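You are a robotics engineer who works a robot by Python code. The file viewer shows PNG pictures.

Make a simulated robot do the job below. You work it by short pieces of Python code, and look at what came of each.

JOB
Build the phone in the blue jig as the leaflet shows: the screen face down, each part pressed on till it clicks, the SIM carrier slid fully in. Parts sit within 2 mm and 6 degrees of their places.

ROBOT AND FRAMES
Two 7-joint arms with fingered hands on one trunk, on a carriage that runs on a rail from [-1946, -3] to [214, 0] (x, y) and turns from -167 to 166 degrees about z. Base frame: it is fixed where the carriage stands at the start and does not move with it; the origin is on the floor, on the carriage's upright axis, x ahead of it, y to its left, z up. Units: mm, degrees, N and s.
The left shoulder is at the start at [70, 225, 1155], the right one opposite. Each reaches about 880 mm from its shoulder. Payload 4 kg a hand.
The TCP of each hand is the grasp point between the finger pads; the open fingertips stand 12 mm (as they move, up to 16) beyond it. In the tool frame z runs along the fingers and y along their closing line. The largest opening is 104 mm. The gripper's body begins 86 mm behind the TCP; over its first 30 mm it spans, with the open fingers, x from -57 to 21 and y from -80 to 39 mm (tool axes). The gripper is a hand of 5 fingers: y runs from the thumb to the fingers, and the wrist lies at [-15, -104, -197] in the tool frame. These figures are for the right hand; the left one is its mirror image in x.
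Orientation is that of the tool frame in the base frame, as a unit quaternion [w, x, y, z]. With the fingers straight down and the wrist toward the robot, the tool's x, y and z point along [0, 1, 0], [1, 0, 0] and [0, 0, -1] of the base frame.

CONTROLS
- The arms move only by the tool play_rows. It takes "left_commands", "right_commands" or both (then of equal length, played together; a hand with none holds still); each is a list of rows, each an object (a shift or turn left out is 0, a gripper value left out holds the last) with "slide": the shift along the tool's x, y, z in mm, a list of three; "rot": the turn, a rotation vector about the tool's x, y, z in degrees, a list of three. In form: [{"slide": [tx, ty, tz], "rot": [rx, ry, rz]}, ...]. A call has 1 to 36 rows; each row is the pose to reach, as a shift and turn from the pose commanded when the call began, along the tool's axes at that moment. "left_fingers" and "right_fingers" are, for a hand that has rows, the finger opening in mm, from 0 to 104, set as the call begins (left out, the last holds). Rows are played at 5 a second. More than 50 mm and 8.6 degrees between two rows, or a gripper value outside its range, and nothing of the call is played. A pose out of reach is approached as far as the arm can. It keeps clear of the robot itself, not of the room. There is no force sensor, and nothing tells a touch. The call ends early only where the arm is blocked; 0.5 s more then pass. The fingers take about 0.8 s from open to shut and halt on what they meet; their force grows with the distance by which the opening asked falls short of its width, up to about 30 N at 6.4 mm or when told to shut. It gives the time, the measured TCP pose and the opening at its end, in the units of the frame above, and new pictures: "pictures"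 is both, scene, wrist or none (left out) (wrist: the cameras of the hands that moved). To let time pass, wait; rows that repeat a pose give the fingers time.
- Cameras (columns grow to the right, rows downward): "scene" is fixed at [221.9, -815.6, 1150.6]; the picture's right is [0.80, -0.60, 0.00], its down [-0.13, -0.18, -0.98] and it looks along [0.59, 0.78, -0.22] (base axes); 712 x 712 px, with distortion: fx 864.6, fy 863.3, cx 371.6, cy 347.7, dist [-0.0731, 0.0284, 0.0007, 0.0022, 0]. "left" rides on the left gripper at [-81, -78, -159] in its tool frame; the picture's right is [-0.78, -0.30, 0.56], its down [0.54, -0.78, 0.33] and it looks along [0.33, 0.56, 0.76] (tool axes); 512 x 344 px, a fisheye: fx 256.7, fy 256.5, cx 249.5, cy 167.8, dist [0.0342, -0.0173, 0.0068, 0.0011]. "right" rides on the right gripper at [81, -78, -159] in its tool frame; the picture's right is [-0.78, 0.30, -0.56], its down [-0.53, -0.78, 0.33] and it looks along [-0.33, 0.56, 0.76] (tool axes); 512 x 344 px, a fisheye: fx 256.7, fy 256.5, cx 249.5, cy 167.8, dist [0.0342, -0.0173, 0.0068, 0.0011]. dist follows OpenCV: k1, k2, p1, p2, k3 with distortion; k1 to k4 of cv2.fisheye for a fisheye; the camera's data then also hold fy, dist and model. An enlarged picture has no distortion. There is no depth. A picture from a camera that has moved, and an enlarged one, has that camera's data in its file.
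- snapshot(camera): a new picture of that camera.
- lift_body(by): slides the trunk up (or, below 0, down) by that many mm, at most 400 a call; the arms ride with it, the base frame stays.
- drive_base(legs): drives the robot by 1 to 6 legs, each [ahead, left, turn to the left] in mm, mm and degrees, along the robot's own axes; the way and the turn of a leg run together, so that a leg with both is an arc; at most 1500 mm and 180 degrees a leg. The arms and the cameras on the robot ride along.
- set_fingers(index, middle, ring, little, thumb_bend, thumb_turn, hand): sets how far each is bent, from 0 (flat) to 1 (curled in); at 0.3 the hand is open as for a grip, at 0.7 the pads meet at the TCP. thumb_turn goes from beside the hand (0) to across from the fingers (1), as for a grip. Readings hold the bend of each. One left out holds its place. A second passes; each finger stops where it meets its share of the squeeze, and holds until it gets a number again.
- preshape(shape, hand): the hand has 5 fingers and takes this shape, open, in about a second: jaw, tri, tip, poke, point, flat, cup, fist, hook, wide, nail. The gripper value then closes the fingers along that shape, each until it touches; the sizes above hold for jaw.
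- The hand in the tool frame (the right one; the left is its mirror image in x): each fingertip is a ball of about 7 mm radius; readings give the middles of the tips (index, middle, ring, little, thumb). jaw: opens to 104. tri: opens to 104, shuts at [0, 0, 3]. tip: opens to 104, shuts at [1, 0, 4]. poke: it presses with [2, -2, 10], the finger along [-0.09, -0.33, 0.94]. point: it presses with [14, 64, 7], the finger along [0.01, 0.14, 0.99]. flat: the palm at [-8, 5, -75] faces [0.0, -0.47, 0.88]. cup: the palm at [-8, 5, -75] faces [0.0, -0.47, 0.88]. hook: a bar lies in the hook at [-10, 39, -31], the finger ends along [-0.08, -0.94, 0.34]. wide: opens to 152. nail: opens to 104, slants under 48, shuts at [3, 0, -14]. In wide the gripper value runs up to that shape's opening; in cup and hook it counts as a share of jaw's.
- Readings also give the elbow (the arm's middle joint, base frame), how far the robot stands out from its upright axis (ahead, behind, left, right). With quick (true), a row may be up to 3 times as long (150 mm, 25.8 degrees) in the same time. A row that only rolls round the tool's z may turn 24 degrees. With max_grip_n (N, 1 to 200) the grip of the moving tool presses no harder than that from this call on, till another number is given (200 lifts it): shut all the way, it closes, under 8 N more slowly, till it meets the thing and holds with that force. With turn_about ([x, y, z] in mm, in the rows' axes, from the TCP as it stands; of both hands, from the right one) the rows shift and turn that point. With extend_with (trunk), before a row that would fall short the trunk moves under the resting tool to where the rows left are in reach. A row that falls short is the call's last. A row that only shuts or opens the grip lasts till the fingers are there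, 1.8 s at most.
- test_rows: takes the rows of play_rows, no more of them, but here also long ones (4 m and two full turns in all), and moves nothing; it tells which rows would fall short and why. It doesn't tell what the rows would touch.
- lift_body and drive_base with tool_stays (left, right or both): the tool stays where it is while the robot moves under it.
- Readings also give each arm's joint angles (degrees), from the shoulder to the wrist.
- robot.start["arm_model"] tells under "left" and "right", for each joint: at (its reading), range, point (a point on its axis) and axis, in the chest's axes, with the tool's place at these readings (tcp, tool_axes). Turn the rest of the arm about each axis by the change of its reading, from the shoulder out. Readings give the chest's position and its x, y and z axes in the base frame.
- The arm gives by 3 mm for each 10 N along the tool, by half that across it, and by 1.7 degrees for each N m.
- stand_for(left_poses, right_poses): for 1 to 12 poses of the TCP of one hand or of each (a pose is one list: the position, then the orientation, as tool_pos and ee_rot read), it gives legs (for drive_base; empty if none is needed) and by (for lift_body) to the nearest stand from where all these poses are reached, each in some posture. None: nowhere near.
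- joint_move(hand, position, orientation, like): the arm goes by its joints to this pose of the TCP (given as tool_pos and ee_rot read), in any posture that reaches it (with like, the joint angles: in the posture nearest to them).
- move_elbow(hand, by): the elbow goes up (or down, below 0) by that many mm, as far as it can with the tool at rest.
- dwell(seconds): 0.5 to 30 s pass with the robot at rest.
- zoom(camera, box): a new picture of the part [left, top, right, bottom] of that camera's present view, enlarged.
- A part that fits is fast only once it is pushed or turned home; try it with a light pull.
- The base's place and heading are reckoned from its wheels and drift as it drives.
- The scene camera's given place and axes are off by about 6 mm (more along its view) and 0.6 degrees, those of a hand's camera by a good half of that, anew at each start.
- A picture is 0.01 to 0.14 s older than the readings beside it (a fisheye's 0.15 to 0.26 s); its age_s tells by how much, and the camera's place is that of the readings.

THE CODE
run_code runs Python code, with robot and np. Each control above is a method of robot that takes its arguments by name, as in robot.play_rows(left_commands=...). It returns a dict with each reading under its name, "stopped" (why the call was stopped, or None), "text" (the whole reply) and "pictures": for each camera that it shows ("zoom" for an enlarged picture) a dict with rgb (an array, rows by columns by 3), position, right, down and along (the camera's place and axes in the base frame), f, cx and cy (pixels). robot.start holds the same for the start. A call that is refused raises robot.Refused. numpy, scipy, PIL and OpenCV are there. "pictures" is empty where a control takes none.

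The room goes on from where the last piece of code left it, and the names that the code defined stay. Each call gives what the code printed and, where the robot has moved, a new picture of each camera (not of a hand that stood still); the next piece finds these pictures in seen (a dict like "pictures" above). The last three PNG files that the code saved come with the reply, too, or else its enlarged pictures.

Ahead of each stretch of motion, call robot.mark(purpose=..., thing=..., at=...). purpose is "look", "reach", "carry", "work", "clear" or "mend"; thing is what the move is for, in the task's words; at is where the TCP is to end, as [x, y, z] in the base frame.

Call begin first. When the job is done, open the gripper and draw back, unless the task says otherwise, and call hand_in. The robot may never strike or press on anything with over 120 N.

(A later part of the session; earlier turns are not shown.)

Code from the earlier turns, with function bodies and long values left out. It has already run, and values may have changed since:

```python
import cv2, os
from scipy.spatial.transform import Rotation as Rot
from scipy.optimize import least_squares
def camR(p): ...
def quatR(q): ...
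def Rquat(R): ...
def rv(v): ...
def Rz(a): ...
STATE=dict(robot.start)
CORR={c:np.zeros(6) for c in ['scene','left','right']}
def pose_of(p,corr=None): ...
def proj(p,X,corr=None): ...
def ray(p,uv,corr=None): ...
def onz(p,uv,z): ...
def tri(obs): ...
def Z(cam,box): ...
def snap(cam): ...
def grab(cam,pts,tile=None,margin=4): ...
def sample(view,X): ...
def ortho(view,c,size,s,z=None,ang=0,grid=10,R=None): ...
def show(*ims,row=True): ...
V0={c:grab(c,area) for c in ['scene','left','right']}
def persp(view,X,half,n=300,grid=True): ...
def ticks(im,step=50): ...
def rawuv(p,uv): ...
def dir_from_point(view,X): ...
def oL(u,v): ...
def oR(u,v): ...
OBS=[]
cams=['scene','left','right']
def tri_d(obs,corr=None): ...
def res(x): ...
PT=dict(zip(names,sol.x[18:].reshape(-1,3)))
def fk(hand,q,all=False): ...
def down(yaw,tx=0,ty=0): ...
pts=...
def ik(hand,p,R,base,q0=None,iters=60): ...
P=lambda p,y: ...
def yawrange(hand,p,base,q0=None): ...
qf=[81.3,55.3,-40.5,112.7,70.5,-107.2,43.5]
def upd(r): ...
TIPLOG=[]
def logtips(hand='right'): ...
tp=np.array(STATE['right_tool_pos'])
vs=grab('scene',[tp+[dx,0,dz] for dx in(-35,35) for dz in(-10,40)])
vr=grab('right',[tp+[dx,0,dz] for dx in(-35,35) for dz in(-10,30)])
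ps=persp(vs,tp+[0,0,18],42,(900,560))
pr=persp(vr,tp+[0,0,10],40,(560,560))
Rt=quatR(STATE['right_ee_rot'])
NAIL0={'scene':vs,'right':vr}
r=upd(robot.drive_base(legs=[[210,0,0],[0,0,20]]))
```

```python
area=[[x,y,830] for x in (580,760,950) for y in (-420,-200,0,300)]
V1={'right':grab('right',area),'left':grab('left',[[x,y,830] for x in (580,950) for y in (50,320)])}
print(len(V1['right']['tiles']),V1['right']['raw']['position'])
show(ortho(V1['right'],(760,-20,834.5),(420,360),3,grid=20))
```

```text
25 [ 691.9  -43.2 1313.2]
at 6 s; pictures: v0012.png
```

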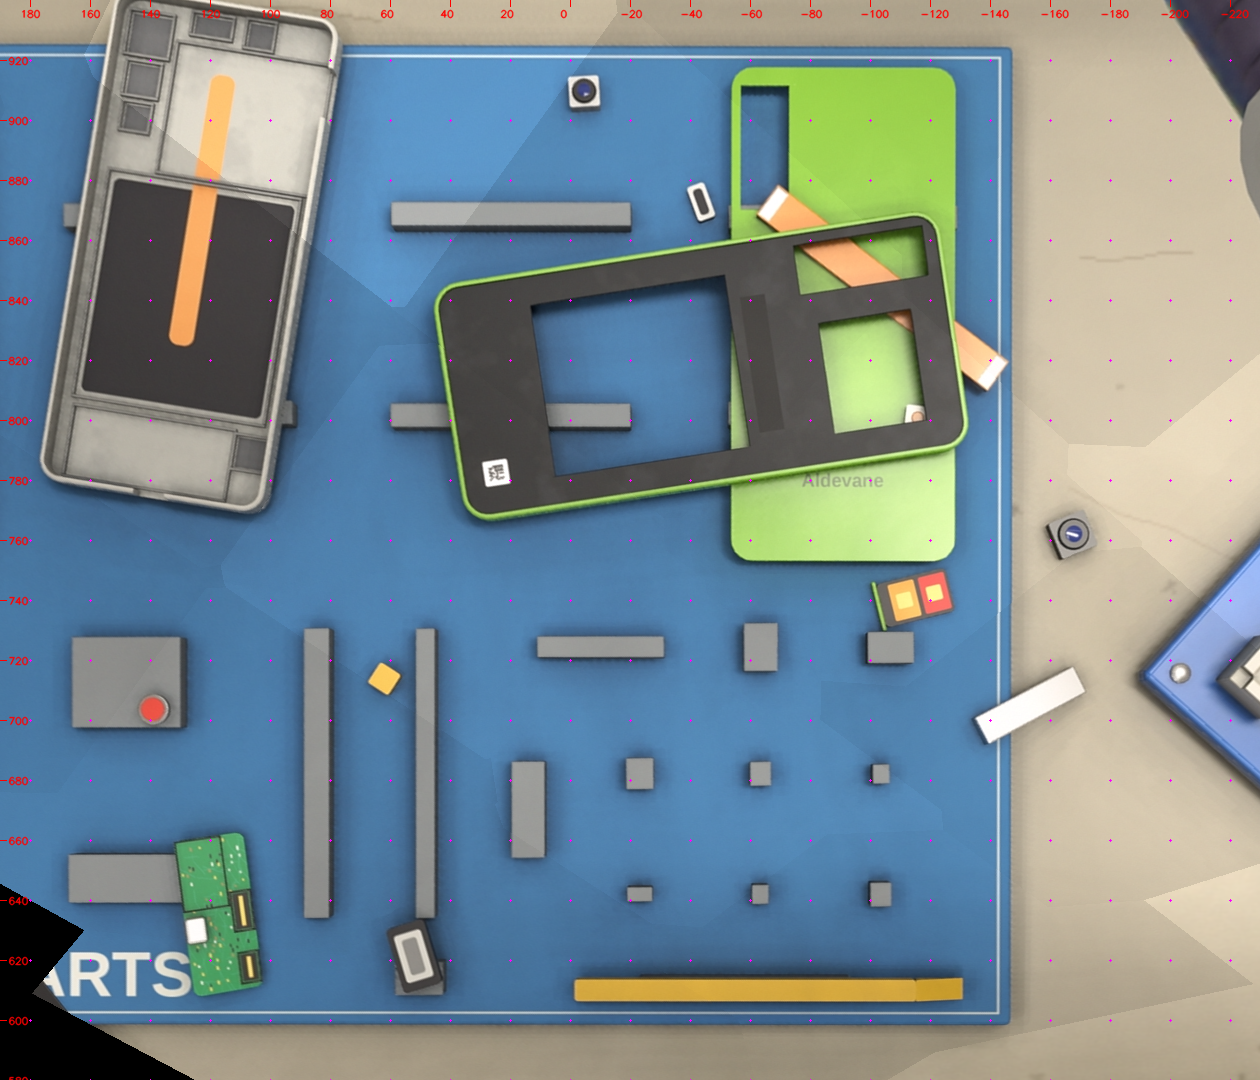

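```python
def patch(view,X,R,half,s):
    hx,hy=(half,half) if np.isscalar(half) else half
    a=np.arange(-int(round(hx*s)),int(round(hx*s))+1)/s;b=np.arange(-int(round(hy*s)),int(round(hy*s))+1)/s
    A,B=np.meshgrid(a,b,indexing='ij')
    return sample(view,np.asarray(X,float)+A[...,None]*R[:,0]+B[...,None]*R[:,1]).astype(np.float32)
def covered(view,X):
    for p in view['tiles']:
        R,t=pose_of(p)
        if ((np.asarray(X)-t)@R)[2]<10: continue
        uv=proj(p,X);h,w=p['rgb'].shape[:2]
        if 8<uv[0]<w-8 and 8<uv[1]<h-8: return True
    return False
def peak(m):
    i,j=np.unravel_index(m.argmax(),m.shape)
    if i in(0,m.shape[0]-1) or j in(0,m.shape[1]-1): return None
    y,x=np.mgrid[-1:2,-1:2];A=np.c_[y.ravel()**2,x.ravel()**2,(x*y).ravel(),y.ravel(),x.ravel(),np.ones(9)];c=np.linalg.lstsq(A,m[i-1:i+2,j-1:j+2].ravel(),rcond=None)[0]
    d=np.clip(np.linalg.solve([[2*c[0],c[2]],[c[2],2*c[1]]],-c[3:5]),-1,1)
    return np.array([i,j])+d-(np.array(m.shape)-1)/2,m[i,j]
LM={}
def lm_match(view,n,search=4):
    l=LM[n];s=l['s']
    if not covered(view,l['X']): return None
    h=(np.array(l['T'].shape)-1)/2/s
    I=patch(view,l['X'],l['R'],h+search,s)[...,l['ch']]
    pk=peak(cv2.matchTemplate(cv2.GaussianBlur(I,(0,0),1),l['T'],cv2.TM_CCOEFF_NORMED))
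    if pk is None: return None
    return l['X']+l['R'][:,:2]@pk[0]/s,pk[1]
def lm_add(n,view,X,half,R=np.eye(3),s=6,ch=0,minsc=.8):
    LM[n]=dict(X=np.array(X,float),R=R,s=s,ch=ch,T=cv2.GaussianBlur(patch(view,X,R,half,s)[...,ch],(0,0),1),minsc=minsc)
def lm_rect(n,X,size,s=8,m=1.2,R=np.eye(3)):
    a=np.arange(-int((size[0]/2+m)*s),int((size[0]/2+m)*s)+1)/s;b=np.arange(-int((size[1]/2+m)*s),int((size[1]/2+m)*s)+1)/s
    T=np.outer(np.clip((size[0]/2-abs(a))*s+.5,0,1),np.clip((size[1]/2-abs(b))*s+.5,0,1)).astype(np.float32)
    LM[n]=dict(X=np.array(X,float),R=R,s=s,ch=0,T=cv2.GaussianBlur(T,(0,0),1.5),minsc=.8,size=size)
o=lambda u,v:[760-(v-540)/3,-20-(u-630)/3,834.5]
for n,(u0,v0,u1,v1) in dict(a1=(626.5,758,653,788.5),a2=(750.5,762,770.5,785.5),a3=(872.5,764.5,889,783),b1=(627.5,886,652,901),b2=(752.5,884,768,903),b3=(870.5,882,891,906),c2=(744.5,623.5,777.5,670.5),c3=(868,632,914,662.5),c1=(538,636.5,663.5,657),d1=(512,761.5,545,857),e1=(72,637,181,727)).items():
    lm_rect(n,o((u0+u1)/2,(v0+v1)/2),((v1-v0)/3,(u1-u0)/3))
LM['e1']['minsc']=.7
def onplane(view,Xo,z):
    R,t=pose_of(view['raw']);v=np.asarray(Xo)-t;return t+v*(z-t[2])/v[2]
lm_add('nr',V1['right'],onplane(V1['right'],o(998,1013),828.5)+[2,2,0],4)
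lm_add('fr',V1['right'],onplane(V1['right'],o(1000,58),828.5)+[-2,2,0],4)
lm_add('nl',V1['left'],PT['nl']+[2,-2,0],4.5)
for i,y in enumerate((258,222,180,150)): lm_add('txt%d'%i,V0['left'],(615,y,828.5),(9,12),s=5)
del LM['txt2']
lm_add('rqr',V1['right'],onplane(V1['right'],o(496,472),841.3),6)
lm_add('sim',V1['right'],onplane(V1['right'],o(919,597),830.3),(5,9))
lm_add('hole',V1['right'],PT['hole']+[-3,2,0],9)
lm_add('mfo',V1['right'],onplane(V1['right'],o(222,85),836.5),9)
lm_add('ald',V1['right'],onplane(V1['right'],o(842,481),835.5),(3,15),ch=1,minsc=.7)
lm_add('s1',V1['right'],onplane(V1['right'],o(1180,673),833.2),4.5,minsc=.7)
for n in('s2','s3'): lm_add(n,V0['right'],PT[n],4.5,minsc=.7)
lm_add('s4',V0['right'],onplane(V0['right'],pose_of(V0['right']['raw'])[1]+pose_of(V0['right']['raw'])[0]@[o_ for v_,n_,o_ in OBS if n_=='s4'][0],833.2),3.5,minsc=.7)
tl=tri([(V0['scene']['raw'],(501,216)),(V1['right']['raw'],(264,35))]);bl=tri([(V0['scene']['raw'],(421,408)),(V1['right']['raw'],(157,131)),(V0['right']['raw'],(127,20))]);br=tri([(V0['scene']['raw'],(684,502)),(V0['right']['raw'],(247,105))])
print(tl,bl,br)
ex=tl[0]-bl[0];ey=bl[0]-br[0];ey/=np.linalg.norm(ey);ex-=ey*(ex@ey);Hh=np.linalg.norm(ex);ex/=Hh;RL=np.array([ex,ey,np.cross(ex,ey)]).T;print(RL,Hh,np.linalg.norm(bl[0]-br[0]))
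LEAF=bl[0]
V0['scene2']=grab('scene',[LEAF+RL@[a,b,0] for a in(0,Hh) for b in(0,-400)])
V1['leaf']=grab('right',[LEAF+RL@[a,b,0] for a in(0,Hh) for b in(0,-200)])
show(ortho(V0['scene2'],LEAF+RL@[Hh/2,-210,0],(430,300),1.6,R=RL,grid=0),ortho(V1['leaf'],LEAF+RL@[Hh/2,-210,0],(430,300),1.6,R=RL,grid=0))
for n in LM: print(n,[None if m is None else (np.round(m[0][:2]-LM[n]['X'][:2],1).tolist(),round(float(m[1]),2)) for m in [lm_match(v,n,6) for v in (V0['scene'],V0['left'],V0['right'],V1['left'],V1['right'])]])
```

```text
(array([1105.91,   68.7 , 1088.13]), [0.19, 0.19]) (array([968.02,  74.41, 826.12]), [0.29, 0.87, 1.12]) (array([ 972.52, -343.55,  822.58]), [2.09, 2.09])
[[ 0.47 -0.01 -0.88]
 [-0.    1.   -0.01]
 [ 0.89  0.01  0.47]] 296.08206126103147 418.0024691049438
a1 [([2.9, 2.4], 0.96), ([2.1, -1.3], 0.95), ([1.8, 0.1], 0.97), None, ([0.0, 0.1], 0.99)]
a2 [([2.9, 2.1], 0.96), ([2.2, -1.2], 0.95), ([1.9, 0.1], 0.97), None, ([0.2, 0.1], 0.98)]
a3 [([2.6, 1.7], 0.98), ([2.1, -1.3], 0.94), ([1.8, 0.2], 0.97), None, ([0.1, -0.1], 0.97)]
b1 [([2.8, 2.4], 0.92), ([2.1, -1.2], 0.93), ([1.7, 0.2], 0.95), None, ([-0.1, 0.2], 0.96)]
b2 [([2.6, 2.1], 0.93), ([1.9, -1.2], 0.93), ([1.6, 0.1], 0.95), None, ([-0.2, 0.1], 0.98)]
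b3 [([2.5, 1.8], 0.96), ([2.1, -1.2], 0.94), ([1.7, 0.1], 0.96), None, ([-0.0, 0.0], 0.97)]
c2 [([2.9, 2.3], 0.97), ([2.1, -1.1], 0.96), ([1.8, 0.3], 0.98), None, ([0.1, 0.2], 0.99)]
c3 [([2.7, 2.1], 0.97), ([2.0, -0.9], 0.95), ([1.7, 0.5], 0.95), None, ([0.1, 0.1], 0.98)]
c1 [([3.2, 2.5], 0.95), ([2.1, -1.2], 0.97), ([1.9, 0.2], 0.96), None, ([0.2, 0.2], 0.99)]
d1 [([3.1, 2.7], 0.98), ([2.1, -1.1], 0.95), ([1.8, 0.3], 0.98), None, ([0.1, 0.3], 0.99)]
e1 [([3.8, 3.7], 0.57), ([2.3, -1.4], 0.8), ([1.8, 0.1], 0.81), ([0.1, -2.9], 0.77), ([0.1, 0.2], 0.83)]
nr [([1.1, -0.6], 0.98), ([1.5, -0.7], 0.99), ([1.2, -0.2], 0.99), None, ([0.0, -0.0], 1.0)]
fr [([1.2, -0.1], 0.98), ([0.9, -0.4], 0.98), ([1.0, 0.1], 0.98), None, ([0.0, -0.0], 1.0)]
nl [([2.2, 3.4], 0.79), ([1.5, 1.1], 1.0), ([1.1, 1.8], 0.86), ([-0.0, 0.0], 1.0), None]
txt0 [([0.7, 2.5], 0.99), ([-0.0, 0.0], 1.0), ([-0.4, 1.0], 0.98), ([-1.6, -1.2], 1.0), None]
txt1 [([0.6, 2.2], 0.99), ([-0.0, -0.0], 1.0), ([-0.4, 1.0], 0.97), ([-1.7, -1.1], 0.99), None]
txt3 [([0.2, 1.7], 0.85), ([-0.0, -0.0], 1.0), ([-0.6, 0.8], 1.0), ([-2.0, -1.0], 1.0), ([-1.9, 1.3], 1.0)]
rqr [([1.1, -0.8], 0.94), ([1.2, -0.8], 0.99), ([0.9, -0.3], 0.98), ([-0.8, -1.7], 0.95), ([0.0, -0.0], 1.0)]
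sim [([0.7, -0.9], 0.99), ([1.2, -0.4], 0.96), ([1.0, -0.1], 0.99), None, ([-0.0, -0.0], 1.0)]
hole [([1.1, -1.1], 0.99), ([0.5, -1.4], 1.0), ([0.3, -0.8], 0.96), ([-0.9, -2.9], 1.0), ([-0.0, -0.0], 1.0)]
mfo [([2.2, 1.3], 0.98), ([1.2, -1.2], 0.98), ([1.1, -0.6], 0.95), ([-1.3, -2.8], 0.98), ([-0.0, 0.0], 1.0)]
ald [([3.0, 2.4], 0.91), ([2.0, -1.1], 0.94), ([1.7, 0.2], 0.96), None, ([-0.0, -0.0], 1.0)]
s1 [([0.7, -1.4], 0.79), ([1.1, -0.4], 0.93), ([0.7, -0.6], 0.93), None, ([0.0, -0.0], 1.0)]
s2 [([-0.4, -1.3], 0.79), ([0.5, -0.1], 0.89), ([0.0, 0.0], 1.0), None, None]
s3 [([-0.7, -1.2], 0.86), ([2.7, 3.2], 0.6), ([-0.0, 0.0], 1.0), None, ([-1.1, 0.3], 0.67)]
s4 [([0.4, -1.7], 0.42), ([0.3, 0.0], 0.7), ([0.0, 0.0], 1.0), None, ([-0.9, 0.5], 0.76)]
at 6 s; pictures: v0013.png
```

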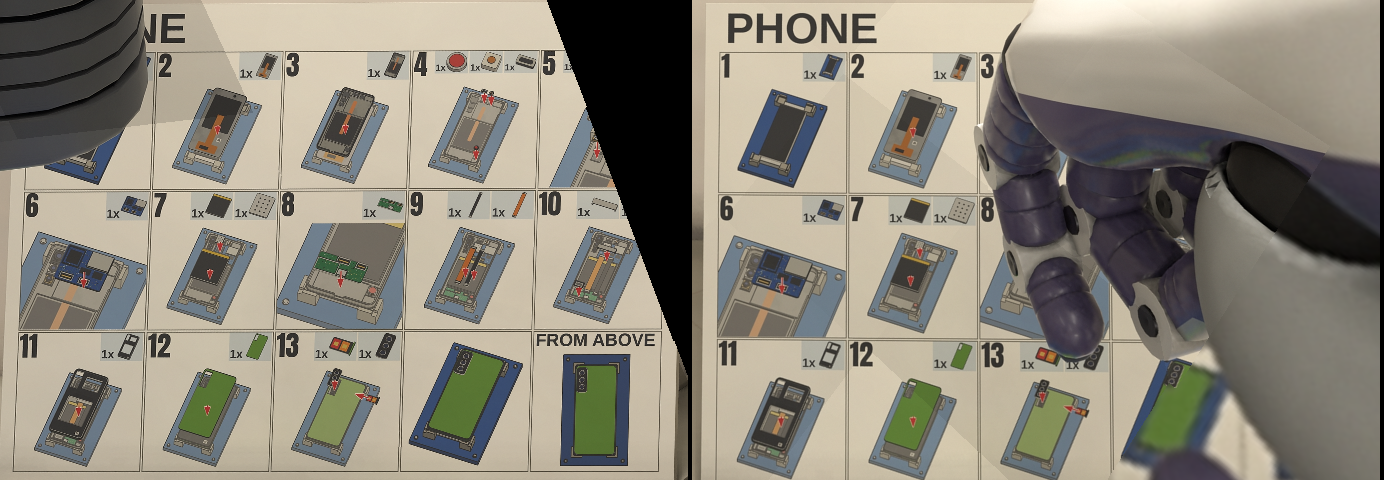

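```python
lf=lambda u,v:LEAF+RL@[Hh/2-(v-240)/1.6,-210-(u-344)/1.6,0]
for n,uv in dict(L2=(166,64),L4=(420,64),L6=(32,206),L7=(160,206),L9=(418,206),L10=(548,206),L11=(29,346),L12=(160,346),L13=(288,346),LF=(560,341),LA=(630,341),L8=(288,206)).items():
    lm_add(n,V0['scene2'],lf(*uv),9,R=RL,s=4)
V0['right2']=dict(V0['right'])
VIEWS=[V0['scene'],V0['scene2'],V0['left'],V0['right'],V1['left'],V1['right'],V1['leaf']]
for v in(V0['left'],V0['right']): v['old']=True
V1['right']['tiles']+=V1['leaf']['tiles'];VIEWS.pop()
def observe(v,search=5,names=None):
    v['obs']={}
    for n in (names or LM):
        if LM[n].get('gone'): continue
        m=lm_match(v,n,search if n[0]!='L' else search*2)
        if m and m[1]>LM[n]['minsc']: v['obs'][n]=dir_from_point(v,m[0])
    return len(v['obs'])
def nominal(v,c):
    p=v['raw'];R=camR(p);t=np.array(p['position'],float);return R@rv(c[:3]),t+R@c[3:]
DRIFT=np.zeros(3)
def view_pose(v,c,dr,e):
    R,t=nominal(v,c)
    if v.get('old'): Rd=Rz(dr[2]);R=Rd@R;t=Rd@t+[dr[0],dr[1],0]
    if v['cam']!='scene':
        tp=np.array(v['state'][v['cam']+'_tool_pos']);E=rv(e[:3]);R=E@R;t=tp+E@(t-tp)+e[3:]
    return R,t
def set_adj(v,P):
    for p in [v['raw']]+v['tiles']: p['adj']=P
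from scipy.sparse import lil_matrix
STAND=['a1','a2','a3','b1','b2','b3','c1','c2','c3','d1','e1'];MAT=['nr','fr','nl','txt0','txt1','txt3']
EXTRA=[]
def BA(se=(.06,.25),verbose=True):
    global DRIFT
    vs=[v for v in VIEWS if v.get('obs')];ns=[n for n in LM if sum(n in v['obs'] for v in vs)>=2]
    x0=np.r_[np.concatenate([CORR[k] for k in cams]),DRIFT,np.concatenate([v.get('e',np.zeros(6)) for v in vs]),np.concatenate([LM[n]['X'] for n in ns])]
    k0=21+6*len(vs);idx=[(np.array([ns.index(n) for n in v['obs'] if n in ns],int),np.array([d for n,d in v['obs'].items() if n in ns]).reshape(-1,3)) for v in vs]
    def f(x):
        c={k:x[6*i:6*i+6] for i,k in enumerate(cams)};P=x[k0:].reshape(-1,3);r=[]
        for i,v in enumerate(vs):
            R,t=view_pose(v,c[v['cam']],x[18:21],x[21+6*i:27+6*i]);Y=(P[idx[i][0]]-t)@R
            q=np.cross(Y,idx[i][1]);q=q/(0.05+np.linalg.norm(Y,axis=1,keepdims=True)*1.5e-4);nq=np.linalg.norm(q,axis=1,keepdims=True)+1e-9
            r.append((q*np.sqrt(np.log1p((nq/2)**2))*2/nq).ravel())
        r.append(c['scene']/([.6]*3+[6,6,9]));r+=[c[k]/([.35]*3+[3.5]*3) for k in('left','right')];r.append(x[18:21]/[2,1,.15])
        r.append((x[21:k0].reshape(-1,6)/([se[0]]*3+[se[1]]*3)).ravel())
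        for g,sg in((STAND,.1),(MAT,.05),(['s1','s2','s3','s4'],.3)):
            z=P[[ns.index(n) for n in g if n in ns],2];r.append((z-z.mean())/sg)
        for fn in EXTRA: r.append(np.atleast_1d(fn(c,dict(zip(ns,P)))))
        return np.concatenate(r)
    s=least_squares(f,x0,method='lm');x=s.x
    for i,k in enumerate(cams): CORR[k]=x[6*i:6*i+6].copy()
    DRIFT=x[18:21].copy()
    for i,v in enumerate(vs): v['e']=x[21+6*i:27+6*i].copy();set_adj(v,view_pose(v,CORR[v['cam']],DRIFT,v['e']))
    for n,p in zip(ns,x[k0:].reshape(-1,3)): LM[n]['X']=p.copy()
    if verbose:
        sd=np.sqrt(np.diag(np.linalg.inv(s.jac.T@s.jac)))
        for i,k in enumerate(cams): print(k,CORR[k],'+-',sd[6*i:6*i+6])
        print('drift',DRIFT,'cost',round(s.cost,1),'n',len(s.fun))
        for i,v in list(enumerate(vs))[-8:]:
            R,t=pose_of(v['raw']);e=np.linalg.norm(np.cross((x[k0:].reshape(-1,3)[idx[i][0]]-t)@R,idx[i][1]),axis=1);print(v['cam'],len(e),'med %.2f max %.2f'%(np.median(e),e.max()),v['e'])
        print('mat z %.2f stand z %.2f screw z %.2f'%(LM['nr']['X'][2],LM['a1']['X'][2],LM['s1']['X'][2]))
print([observe(v) for v in VIEWS]);BA()
print([observe(v,2) for v in VIEWS]);BA()
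print({n:LM[n]['X'].round(1).tolist() for n in LM})
```

```text
[28, 15, 31, 35, 10, 27]
scene [ 0.76 -0.34 -0.32 -1.97 -6.78 -1.93] +- [0.03 0.16 0.04 3.65 2.81 5.15]
left [ 0.07 -0.01  0.25  1.69  3.25  0.75] +- [0.11 0.08 0.14 2.39 2.09 2.32]
right [-0.04  0.25 -0.24  2.18 -1.13  1.8 ] +- [0.11 0.08 0.13 2.48 2.28 2.26]
drift [-0.41  0.05 -0.05] cost 31.2 n 516
scene 28 med 0.06 max 0.18 [0. 0. 0. 0. 0. 0.]
scene 15 med 0.06 max 0.22 [0. 0. 0. 0. 0. 0.]
left 31 med 0.05 max 0.20 [ 0.02  0.01 -0.05 -0.06 -0.19 -0.04]
right 35 med 0.07 max 0.50 [ 0.05 -0.06  0.01  0.06  0.19  0.26]
left 10 med 0.05 max 0.15 [-0.01 -0.02  0.04 -0.02  0.2   0.02]
right 27 med 0.04 max 0.12 [-0.08  0.03 -0.01  0.02 -0.2  -0.26]
mat z 829.92 stand z 836.83 screw z 834.19
[28, 15, 34, 35, 12, 27]
scene [ 0.76 -0.34 -0.31 -1.98 -6.83 -1.86] +- [0.03 0.16 0.04 3.65 2.81 5.14]
left [ 0.07 -0.01  0.25  1.68  3.17  0.76] +- [0.11 0.08 0.14 2.39 2.08 2.32]
right [-0.04  0.25 -0.24  2.14 -1.13  1.81] +- [0.11 0.08 0.13 2.48 2.28 2.26]
drift [-0.39  0.03 -0.04] cost 32.0 n 531
scene 28 med 0.06 max 0.19 [0. 0. 0. 0. 0. 0.]
scene 15 med 0.06 max 0.22 [0. 0. 0. 0. 0. 0.]
left 34 med 0.05 max 0.19 [ 0.02  0.01 -0.05 -0.07 -0.19 -0.02]
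right 35 med 0.06 max 0.54 [ 0.05 -0.05  0.01  0.06  0.2   0.26]
left 12 med 0.07 max 0.14 [-0.01 -0.02  0.04 -0.01  0.21  0.01]
right 27 med 0.04 max 0.12 [-0.08  0.03 -0.01  0.02 -0.21 -0.26]
mat z 829.93 stand z 836.85 screw z 834.20
{'a1': [682.5, -25.1, 836.8], 'a2': [682.4, -65.1, 836.8], 'a3': [682.3, -105.1, 836.8], 'b1': [642.5, -25.0, 836.8], 'b2': [642.4, -65.0, 836.8], 'b3': [642.3, -105.0, 836.8], 'c2': [724.3, -65.2, 836.8], 'c3': [724.2, -108.2, 836.8], 'c1': [724.5, -12.1, 836.9], 'd1': [670.5, 12.0, 836.9], 'e1': [712.8, 144.9, 836.9], 'nr': [603.5, -143.3, 829.9], 'fr': [920.6, -144.0, 829.9], 'nl': [605.6, 284.7, 829.9], 'txt0': [613.8, 256.1, 829.9], 'txt1': [613.8, 220.3, 829.9], 'txt3': [613.6, 148.5, 829.9], 'rqr': [781.2, 21.6, 842.3], 'sim': [741.3, -118.5, 831.4], 'hole': [906.8, 225.1, 839.3], 'mfo': [909.5, 112.6, 838.1], 'ald': [779.0, -92.1, 838.0], 's1': [715.6, -205.3, 834.2], 's2': [646.1, -283.2, 834.2], 's3': [783.9, -407.7, 834.3], 's4': [854.2, -329.4, 834.1], 'L2': [1086.5, -26.4, 1054.2], 'L4': [1085.9, -186.4, 1053.5], 'L6': [1041.9, 54.9, 977.1], 'L7': [1041.9, -25.8, 976.7], 'L9': [1041.4, -187.7, 976.2], 'L10': [1041.2, -268.8, 975.9], 'L11': [998.4, 53.1, 901.1], 'L12': [998.2, -29.0, 900.9], 'L13': [998.0, -109.0, 900.7], 'LF': [999.1, -278.4, 903.0], 'LA': [999.0, -321.9, 902.9], 'L8': [1041.7, -106.1, 976.4]}
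at 6 s; pictures: none, as the robot has not moved
```

```python
def base():
    c=STATE['chest position'];a=STATE['chest axes'][0];return (c[0],c[1],np.degrees(np.arctan2(a[1],a[0])),c[2])
def w(pc): b=base();return Rz(b[2])@pc+[b[0],b[1],b[3]]
q0=np.array(STATE['right_joint angles'])
for tgt,yaw in [((770,200,1010),40)]:
    q1,e=ik('right',tgt,down(yaw),base(),qf,120);print(q1,e)
    for s in np.linspace(0,1,9):
        x,R,P=fk('right',q0+(q1-q0)*s,True);print(w(x),'elbow',w(P[3][0]),'fingers',(Rz(base()[2])@R)[:,2])
print({k:yawrange('right',p,base(),qf) for k,p in pts.items()})
```

```text
[ 76.24  20.3  -63.2   97.32  50.92 -88.08  46.15] 0.026687343915912865
[ 792.45  -92.86 1153.7 ] elbow [ 638.67 -374.47 1138.73] fingers [ 0. -0. -1.]
[ 734.86   47.57 1179.52] elbow [ 651.95 -351.8  1132.45] fingers [-0.34  0.52 -0.79]
[ 672.46  132.01 1263.29] elbow [ 663.29 -328.18 1125.94] fingers [-0.65  0.74 -0.16]
[ 670.95  161.75 1362.7 ] elbow [ 672.61 -303.76 1119.26] fingers [-0.52  0.64  0.57]
[ 741.58  170.11 1412.54] elbow [ 679.88 -278.69 1112.49] fingers [0.1  0.44 0.89]
[ 834.81  185.72 1373.02] elbow [ 685.05 -253.14 1105.7 ] fingers [0.75 0.34 0.57]
[ 884.47  209.27 1257.22] elbow [ 688.1  -227.26 1098.96] fingers [ 0.94  0.3  -0.15]
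[ 857.6   220.36 1117.65] elbow [ 689.02 -201.21 1092.37] fingers [ 0.59  0.21 -0.78]
[ 769.99  200.   1010.02] elbow [ 687.83 -175.14 1085.99] fingers [ 0.  0. -1.]
{'board': [-45, 120], 'disp': [-45, 120], 'batt': [-60, 195], 'bflex': [-60, 195], 'gcam': [-105, 120], 'cover': [-105, 195], 'mid': [-60, 195], 'jig0': [-90, 195], 'jig1': [-135, 195]}
at 6 s; pictures: none, as the robot has not moved
```

```python
CMD={h:(np.array(STATE[h+'_tool_pos']),quatR(STATE[h+'_ee_rot'])) for h in('left','right')}
def meas(h='right'): return np.array(STATE[h+'_tool_pos']),quatR(STATE[h+'_ee_rot'])
def report(h='right'):
    p,R=meas(h);c,Rc=CMD[h];f=STATE[h+'_fingertips']
    print('t %.1f'%STATE['t'],h,'at',p,'err',p-c,'rot err',np.degrees(Rot.from_matrix(R@Rc.T).as_rotvec()),'w',STATE[h+'_grip_width'],'tips',f[0],f[4])
def jmove(h,p,R,like=None):
    kw={} if like is None else {'like':[float(a) for a in like]}
    r=upd(robot.joint_move(hand=h,position=[float(a) for a in p],orientation=Rquat(R),**kw));CMD[h]=(np.array(p,float),R);report(h);return r
robot.mark(purpose='reach',thing='main board lying on the screen',at=[770,200,1010])
try:
    r=jmove('right',(770,200,1010),down(40),q1);print(r['text'])
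except robot.Refused as e: print('refused',e)
```

```text
t 10.8 right at [ 769.8  199.8 1009.7] err [-0.2 -0.2 -0.3] rot err [0.  0.  0.2] w 24.2 tips [3.2, 19.7, -13.7] [2.4, -20.4, -15.5]
t: 10.8
left_tool_pos: [637.0, 423.2, 1135.7]
left_ee_rot: [0.0, 0.575, 0.818, -0.002]
left_grip_width: 103.7
left_shape: jaw
left_bend: [0.3, 0.3, 0.3, 0.3, 0.3, 0.97]
left_fingertips: [[-5.4, 57.4, 3.5], [10.7, 58.7, 4.0], [28.4, 60.2, -0.1], [42.8, 57.8, -19.4], [-0.3, -58.9, 1.8]]
left_joint angles: [73.5, 43.3, -32.3, 109.9, 58.5, -113.2, 40.6]
left_elbow: [359.2, 530.7, 1097.1]
right_tool_pos: [769.8, 199.8, 1009.7]
right_ee_rot: [0.0, 0.421, 0.907, 0.0]
right_grip_width: 24.2
right_shape: nail
right_bend: [0.71, 0.93, 0.95, 0.96, 0.5, 1.0]
right_fingertips: [[3.2, 19.7, -13.7], [-8.7, -3.9, -47.4], [-25.8, -6.5, -55.4], [-36.8, -7.8, -62.6], [2.4, -20.4, -15.5]]
right_joint angles: [75.2, 19.7, -61.5, 97.2, 50.1, -89.1, 45.2]
right_elbow: [686.3, -170.7, 1073.6]
trunk travel left (down, up): [-650.0, 290.0]
robot x, y, heading: [208.3, 3.8, 19.9]
stands out: [651.0, 2277.0, 948.0, 396.0]
chest position: [211.4, -0.3, 1152.5]
chest axes: [[0.9409, 0.3387, 0.0], [-0.3387, 0.9409, -0.0001], [-0.0001, 0.0001, 1.0]]
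at 11 s; pictures: scene, right
```

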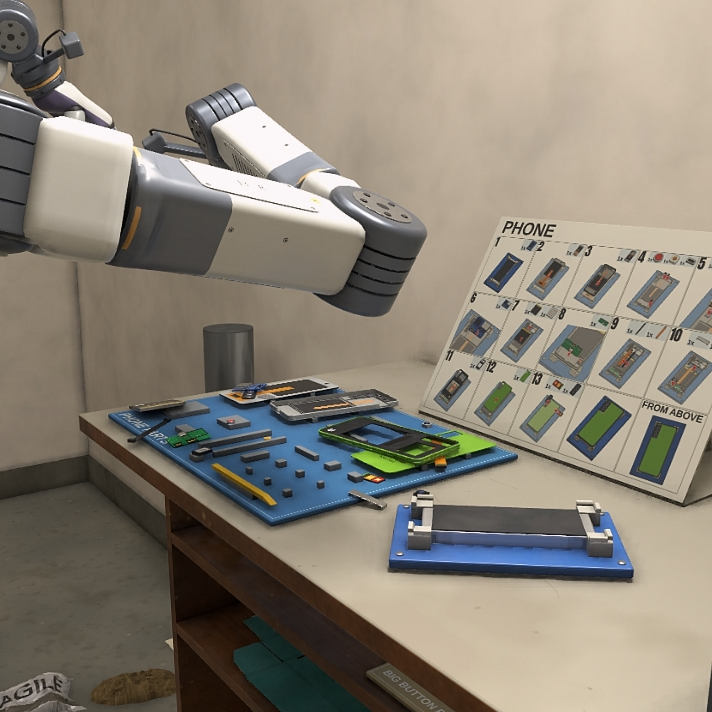

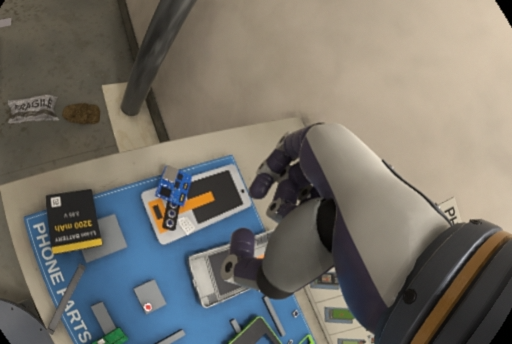

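```python
V2=grab('right',[[x,y,835] for x in (600,920) for y in (60,310)]);VIEWS.append(V2);print(observe(V2,4),list(V2['obs']));BA()
show(ortho(V2,(800,248,843),(110,90),8),ortho(V1['left'],(800,248,843),(110,90),5))
```

```text
7 ['b1', 'e1', 'nl', 'txt0', 'txt1', 'txt3', 'hole']
scene [ 0.74 -0.46 -0.34  3.31 -5.73 -6.07] +- [0.03 0.13 0.04 2.28 2.39 2.27]
left [-0.01 -0.05  0.14  3.32  2.4  -0.14] +- [0.09 0.08 0.12 1.92 1.79 2.02]
right [ 0.02  0.24 -0.31  4.91  0.15  3.01] +- [0.09 0.07 0.11 1.94 1.85 2.05]
drift [ 0.15 -0.62 -0.05] cost 36.0 n 558
scene 28 med 0.06 max 0.20 [0. 0. 0. 0. 0. 0.]
scene 15 med 0.06 max 0.22 [0. 0. 0. 0. 0. 0.]
left 34 med 0.06 max 0.19 [ 0.02  0.01 -0.05 -0.04 -0.23 -0.03]
right 35 med 0.06 max 0.54 [ 0.05 -0.04  0.05  0.04  0.19  0.25]
left 12 med 0.07 max 0.16 [-0.01 -0.01  0.05 -0.05  0.21  0.02]
right 27 med 0.04 max 0.11 [-0.08  0.05  0.02 -0.06 -0.19 -0.3 ]
right 7 med 0.04 max 0.06 [ 0.03 -0.03 -0.07  0.11  0.02  0.05]
mat z 828.47 stand z 835.41 screw z 832.78
at 11 s; pictures: v0014.png
```

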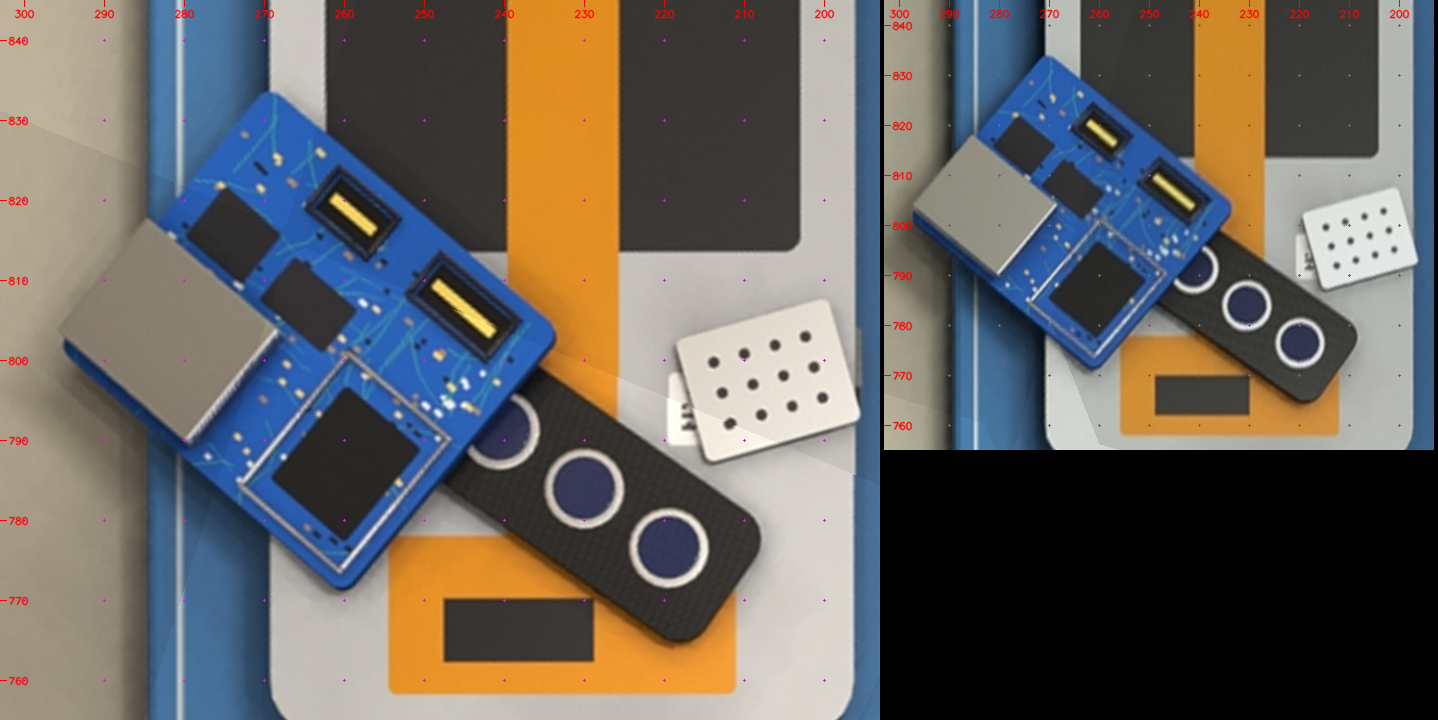

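```python
def fresh(v):
    if 'obs' not in v or not v['obs']: set_adj(v,view_pose(v,CORR[v['cam']],DRIFT,np.zeros(6)))
    return v
def tipsW(st,h='right'):
    p=np.array(st[h+'_tool_pos']);R=quatR(st[h+'_ee_rot']);return [p+R@st[h+'_fingertips'][i] for i in(0,4)]
def drawball(p,im,X,r=7.4,col=(0,255,0)):
    c=proj(p,X);d=np.linalg.norm(X-p['adj'][1]);cv2.circle(im,(int(c[0]*16),int(c[1]*16)),int(p['f']*r/d*16),col,1,cv2.LINE_AA,4)
ims=[]
for v in (NAIL0['scene'],NAIL0['right']):
    fresh(v);T=tipsW(v['state'])
    if v['cam']=='scene' or True:
        if v['cam']=='scene': T=[Rz(DRIFT[2])@X+[DRIFT[0],DRIFT[1],0] for X in T]
    p=persp(v,(T[0]+T[1])/2,32,(700,420));im=p['rgb'].copy()
    for X in T: drawball(p,im,X)
    ims.append(ticks(im));print([proj(p,X) for X in T],p['f']/np.linalg.norm(T[0]-p['adj'][1]))
show(*ims)
```

```text
[array([532.29, 217.91]), array([161.08, 200.84])] 10.770294403619122
[array([207.88,  96.51]), array([505.37, 333.86])] 10.393062439379387
at 11 s; pictures: v0015.png
```

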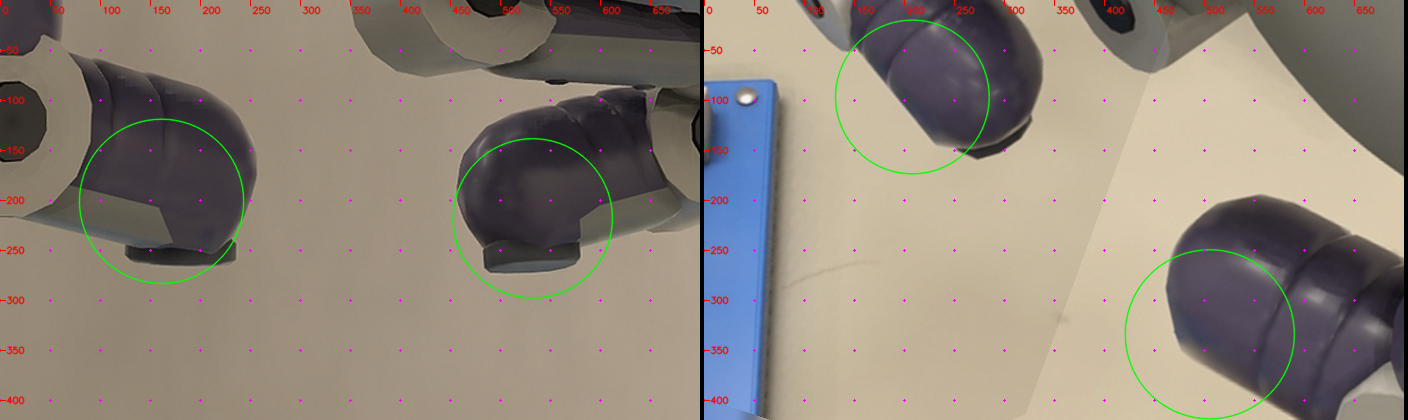

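```python
TIPOBS=[]
for v,uvs in ((NAIL0['scene'],[(530,181),(180,172)]),(NAIL0['right'],[(268,80),(545,275)])):
    T=tipsW(v['state'])
    if v['cam']=='scene': T=[Rz(DRIFT[2])@X+[DRIFT[0],DRIFT[1],0] for X in T]
    p=persp(v,(T[0]+T[1])/2,32,(700,420))
    st=dict(v['state']);st['right_fingertips']=STATE['right_fingertips']
    for X,uv in zip(tipsW(st),uvs): TIPOBS.append((v,X,rawuv(p,uv)))
def tipres(c,P):
    r=[]
    for v,X,d in TIPOBS:
        R,t=nominal(v,c[v['cam']]);r+=list(np.cross(R.T@(X-t),d)/(1.5 if v['cam']=='scene' else 1.0))
    return np.array(r)
EXTRA[:]=[tipres];BA();print(tipres(CORR,None))
def T4(p,R): T=np.eye(4);T[:3,:3]=R;T[:3,3]=p;return T
def app(T,X): return np.asarray(X,float)@T[:3,:3].T+T[:3,3]
def depth_lm(ref,others,X,half=3,R=np.eye(3),s=8,zr=6,ch=None):
    """height of a textured patch seen at X in view ref, by sweeping along ref's ray"""
    t=pose_of(ref['raw'])[1];X=np.asarray(X,float);best=[]
    zs=np.arange(-zr,zr+.01,.1)
    for dz in zs:
        Y=t+(X-t)*(X[2]+dz-t[2])/(X[2]-t[2]);a=patch(ref,Y,R,half,s).mean(2);a=a-a.mean();sc=0
        for o_ in others: b=patch(o_,Y,R,half,s).mean(2);b=b-b.mean();sc+=(a*b).sum()/np.sqrt((a*a).sum()*(b*b).sum()+1e-9)
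        best.append((sc/len(others),Y))
    sc,Y=max(best,key=lambda b:b[0]);return Y,round(float(sc),2)
show(ortho(V2,(800,248,843),(110,90),8))
```

```text
scene [ 0.74 -0.67 -0.39  3.56 -4.56 -1.85] +- [0.03 0.08 0.03 1.26 1.07 1.39]
left [-0.13 -0.12 -0.02  2.39  5.82  2.14] +- [0.07 0.06 0.08 0.86 0.88 0.95]
right [ 0.14  0.17 -0.49  0.87 -1.5   3.76] +- [0.07 0.06 0.07 0.62 0.65 0.96]
drift [-0.27 -1.23 -0.07] cost 47.5 n 570
scene 28 med 0.06 max 0.19 [0. 0. 0. 0. 0. 0.]
scene 15 med 0.06 max 0.23 [0. 0. 0. 0. 0. 0.]
left 34 med 0.06 max 0.19 [ 0.01  0.01 -0.04 -0.03 -0.23 -0.04]
right 35 med 0.06 max 0.54 [ 0.05 -0.04  0.06  0.03  0.16  0.24]
left 12 med 0.07 max 0.16 [-0.   -0.02  0.04 -0.07  0.23  0.02]
right 27 med 0.04 max 0.12 [-0.08  0.07  0.02 -0.14 -0.19 -0.36]
right 7 med 0.04 max 0.06 [ 0.03 -0.04 -0.07  0.2   0.04  0.1 ]
mat z 826.76 stand z 833.68 screw z 831.06
[ 0.83 -0.89 -0.11 -0.15  1.14  0.24 -2.72 -0.75  0.16  2.13  1.48 -0.38]
at 11 s; pictures: v0016.png
```

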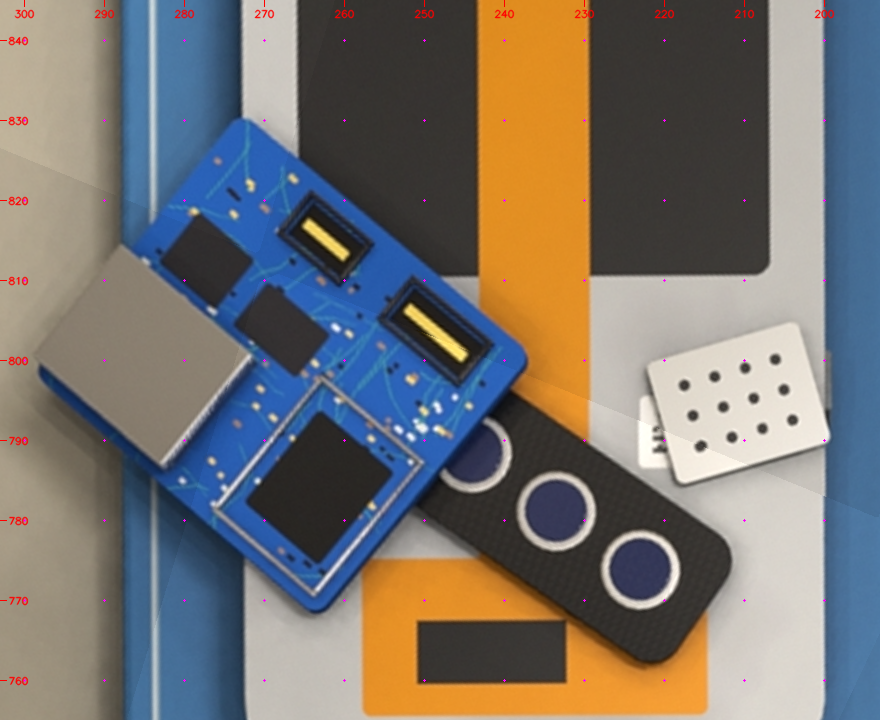

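```python
oth=[V1['left'],V0['left'],V1['right']]
for n,X in dict(disp_conn=(763.5,233,843),disp_edge=(811,209,843),disp_mid=(811,243,843),shield=(794.5,211,843),lens1=(774,223,843),lens2=(781,233.5,843),mb_c=(822,269,843),mb_b=(794,251,843),mb_t=(786,279,843),mb_m=(798,271,843),cage=(800.5,273.5,843)).items():
    print(n,*depth_lm(V2,oth,np.array(X,float)+(pose_of(V2['raw'])[1]-X)*(-4)/(pose_of(V2['raw'])[1][2]-843),half=3 if n[:4]!='lens' else 5.5))
print(LM['hole']['X'])
```

```text
disp_conn [765.8  233.43 835.7 ] 0.97
disp_edge [814.15 208.89 836.2 ] 0.99
disp_mid [814.15 243.61 836.2 ] 0.95
shield [796.81 210.95 837.4 ] 0.96
lens1 [775.64 223.13 838.3 ] 0.87
lens2 [782.74 233.78 838.3 ] 0.87
mb_c [824.43 269.83 838.1 ] 0.76
mb_b [795.03 251.29 840.5 ] 0.76
mb_t [788.27 280.19 837.1 ] 0.81
mb_m [799.82 271.76 838.7 ] 0.81
cage [802.05 274.16 839.4 ] 0.83
[906.14 227.59 836.04]
at 11 s; pictures: none, as the robot has not moved
```

```python
def plan(h,way,start=None,vmax=42,wmax=8.0):
    """way: list of (pos,R[,mm per row]); straight pieces, played in one flow"""
    p,R=start or CMD[h];out=[]
    for wp in way:
        q=np.array(wp[0],float);Q=R if wp[1] is None else wp[1];v=wp[2] if len(wp)>2 else vmax
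        d=Rot.from_matrix(Q@R.T).as_rotvec();n=max(1,int(np.ceil(max(np.linalg.norm(q-p)/v,np.degrees(np.linalg.norm(d))/wmax))))
        for i in range(1,n+1): out.append((p+(q-p)*i/n,Rot.from_rotvec(d*i/n).as_matrix()@R))
        p,R=q,Q
    return out
def rows_of(h,poses):
    p,R=CMD[h]
    return [{'slide':[float(a) for a in R.T@(q-p)],'rot':[float(a) for a in np.degrees(Rot.from_matrix(R.T@Q).as_rotvec())]} for q,Q in poses]
def test(way,h='right'):
    ps=plan(h,way);ps=ps if len(ps)<=36 else [ps[i] for i in np.linspace(0,len(ps)-1,36).astype(int)]
    t=robot.test_rows(**{h+'_commands':rows_of(h,ps)})['text'];print(t);return t
def play(poses,h='right',fingers=None,grip=None,quiet=False):
    while poses:
        ch,poses=poses[:36],poses[36:];kw={h+'_commands':rows_of(h,ch)}
        if fingers is not None: kw[h+'_fingers']=float(fingers)
        if grip is not None: kw['max_grip_n']=grip
        r=upd(robot.play_rows(**kw));CMD[h]=ch[-1];fingers=grip=None
        if r.get('stopped'): print(r['text'][:400]);CMD[h]=meas(h);report(h);raise RuntimeError('stopped')
    if not quiet: report(h)
    return r
def go(way,h='right',fingers=None,grip=None,quiet=False,**kw): return play(plan(h,way,**kw),h,fingers,grip,quiet)
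def mark(purpose,thing,at): robot.mark(purpose=purpose,thing=thing,at=[float(a) for a in at])
test([((803,266,880),down(-40)),((803,266,828),down(-40))])
```

```text
every row is in reach
right fingertips at the last pose, as now bent (base frame): [[820.0, 256.0, 842.0], [794.0, 262.0, 875.0], [782.0, 251.0, 883.0], [773.0, 243.0, 890.0], [789.0, 280.0, 843.0]]
at 11 s; pictures: scene
```

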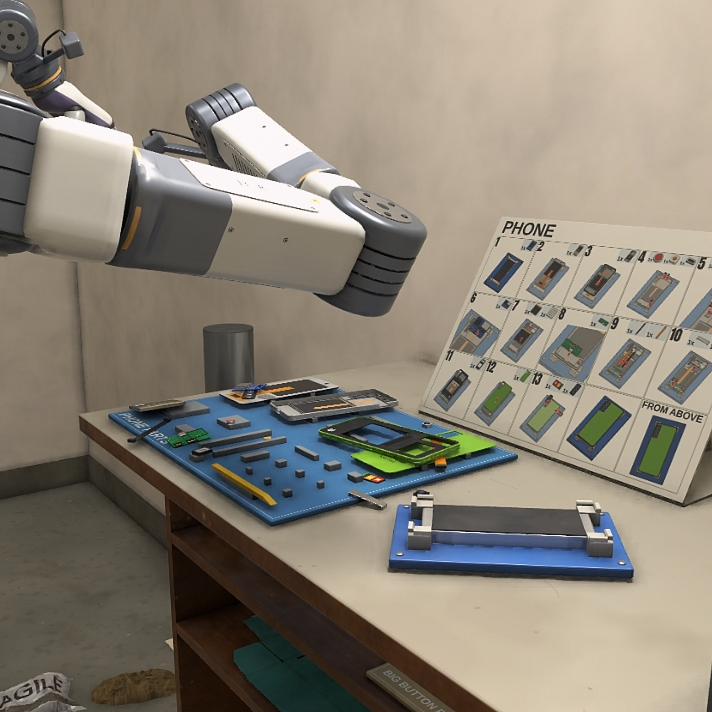

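```python
mark('reach','main board lying on the screen',(799,266,829))
go([((797,262,890),down(-41)),((799.2,266.4,856),down(-41),18)],fingers=48);logtips()
V3=grab('right',[[x,y,835] for x in (740,920) for y in (190,300)]+[[712,145,834],[614,256,827],[614,150,827]]);fresh(V3)
VIEWS.append(V3);print(observe(V3,4),list(V3['obs']),len(V3['tiles']))
vs=fresh(grab('scene',[[800,y,z] for y in(225,310) for z in(830,890)]))
show(persp(V3,(801,268,850),60,(640,560))['rgb'],persp(vs,(801,268,860),60,(700,560))['rgb'])
```

```text
t 13.9 right at [798.5 266.8 854.3] err [-0.7  0.4 -1.7] rot err [-0.1   0.21  0.03] w 48.2 tips [1.0, 30.8, -12.3] [0.0, -32.0, -13.7]
right nail w 48.2 idx [1.0, 30.8, -12.3] th [0.0, -32.0, -13.7] bend [0.59, 0.93, 0.95, 0.96, 0.39, 1.0]
4 ['txt3', 'hole', 'mfo', 'L12'] 20
at 14 s; pictures: scene, right, v0017.png
```

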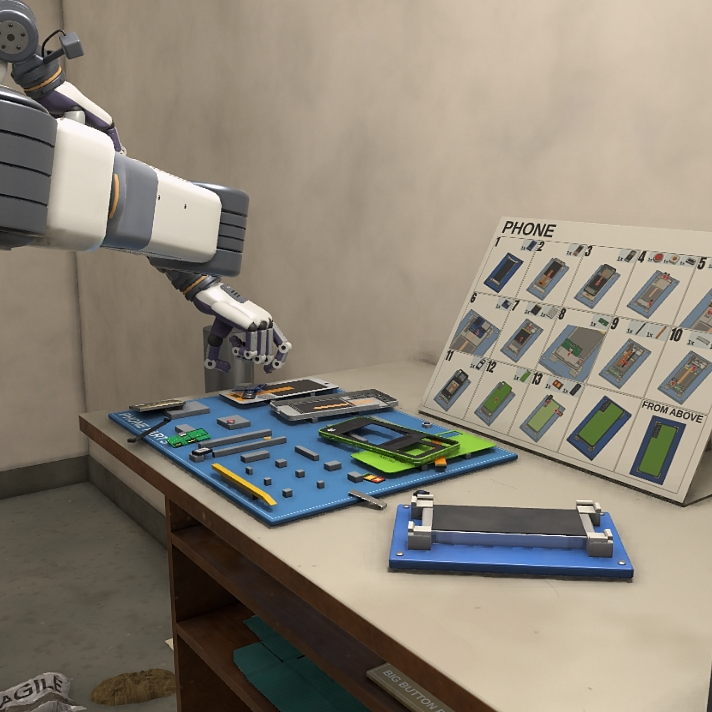

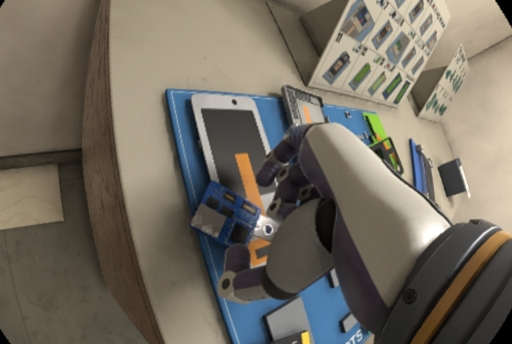

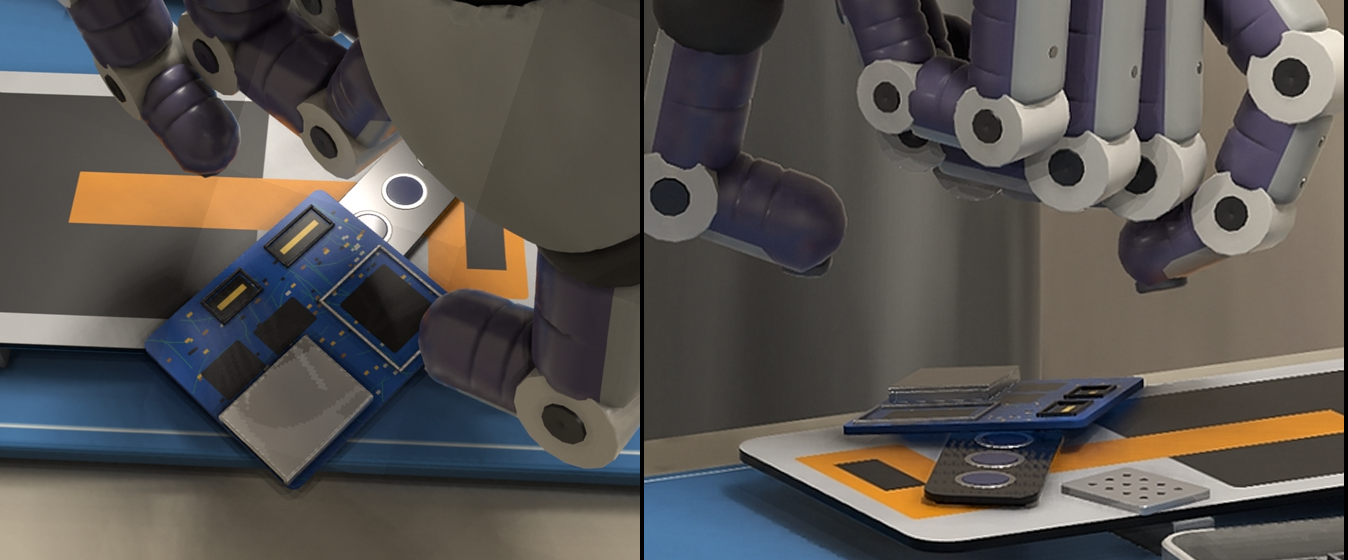

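```python
r=robot.snapshot(camera='right');print(r.keys(),r['text'])
def tool_from_cam(p):
    h=p['cam'];R0=quatR(robot.start[h+'_ee_rot']);p0=np.array(robot.start[h+'_tool_pos']);c0=robot.start['pictures'][h]
    Rm=R0.T@camR(c0);tm=R0.T@(np.array(c0['position'])-p0);R=camR(p)@Rm.T;return np.array(p['position'])-R@tm,R
print(tool_from_cam(V3['raw'])[0],STATE['right_tool_pos'],tool_from_cam(V2['raw'])[0],V2['state']['right_tool_pos'])
Rb=rv([0,0,0])
for n,X,hf in [('t_shield',(796.8,211,837.4),9),('t_lens',(775.6,223.1,838.3),6),('t_conn',(765.8,233.4,836),5),('t_o1',(852,243.5,836.1),5),('t_o2',(852,229.5,836.1),5),('t_b1',(897.5,266.5,836.1),4),('t_b2',(897.5,207,836.1),4),('t_mc1',(819,263.5,839.8),5),('t_mc2',(806,249.5,840.8),5)]:
    lm_add(n,V2,X,hf,minsc=.85)
for v in VIEWS: observe(v,4)
print(list(V3['obs']));BA();print(tipres(CORR,None))
print({n:LM[n]['X'].round(1).tolist() for n in LM if n[:2]=='t_'})
```

```text
dict_keys(['stopped', 'text', 'taken', 'pictures']) taken
[798.78 268.66 853.81] [798.5, 266.8, 854.3] [ 769.45  200.96 1008.66] [769.8, 199.8, 1009.7]
['txt3', 'hole', 'mfo', 'L12', 't_o1', 't_o2', 't_b1', 't_b2', 't_mc1', 't_mc2']
scene [ 0.75 -0.63 -0.38  4.37 -3.31 -3.13] +- [0.03 0.05 0.03 1.1  0.86 0.95]
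left [-0.1  -0.11  0.    2.13  5.    3.53] +- [0.06 0.06 0.07 0.68 0.59 0.73]
right [ 0.08  0.17 -0.41  1.52 -1.96  5.21] +- [0.05 0.04 0.05 0.48 0.42 0.67]
drift [-0.87 -1.11 -0.05] cost 71.6 n 741
scene 33 med 0.07 max 0.21 [0. 0. 0. 0. 0. 0.]
scene 15 med 0.06 max 0.21 [0. 0. 0. 0. 0. 0.]
left 43 med 0.06 max 0.22 [ 0.03  0.   -0.05  0.01 -0.34  0.04]
right 40 med 0.07 max 0.57 [ 0.03 -0.06  0.1  -0.03  0.27  0.31]
left 21 med 0.07 max 0.14 [-0.02 -0.01  0.05 -0.14  0.32 -0.07]
right 35 med 0.05 max 0.13 [-0.08  0.05  0.07 -0.14 -0.18 -0.21]
right 16 med 0.04 max 0.12 [ 0.06 -0.06 -0.02  0.29  0.09  0.05]
right 10 med 0.06 max 0.09 [ 0.06  0.05 -0.14 -0.06 -0.12 -0.11]
mat z 825.14 stand z 832.07 screw z 829.43
[ 0.27 -0.2  -0.02 -0.71  1.77  0.3  -2.32 -0.14  0.09  2.78  2.09 -0.53]
{'t_shield': [798.6, 211.3, 836.1], 't_lens': [777.4, 223.3, 836.8], 't_conn': [767.7, 233.7, 834.4], 't_o1': [854.0, 243.9, 834.6], 't_o2': [854.0, 229.8, 834.5], 't_b1': [899.9, 266.8, 834.5], 't_b2': [899.6, 207.3, 834.5], 't_mc1': [821.4, 264.1, 837.4], 't_mc2': [808.0, 249.9, 839.2]}
at 14 s; pictures: none, as the robot has not moved
```

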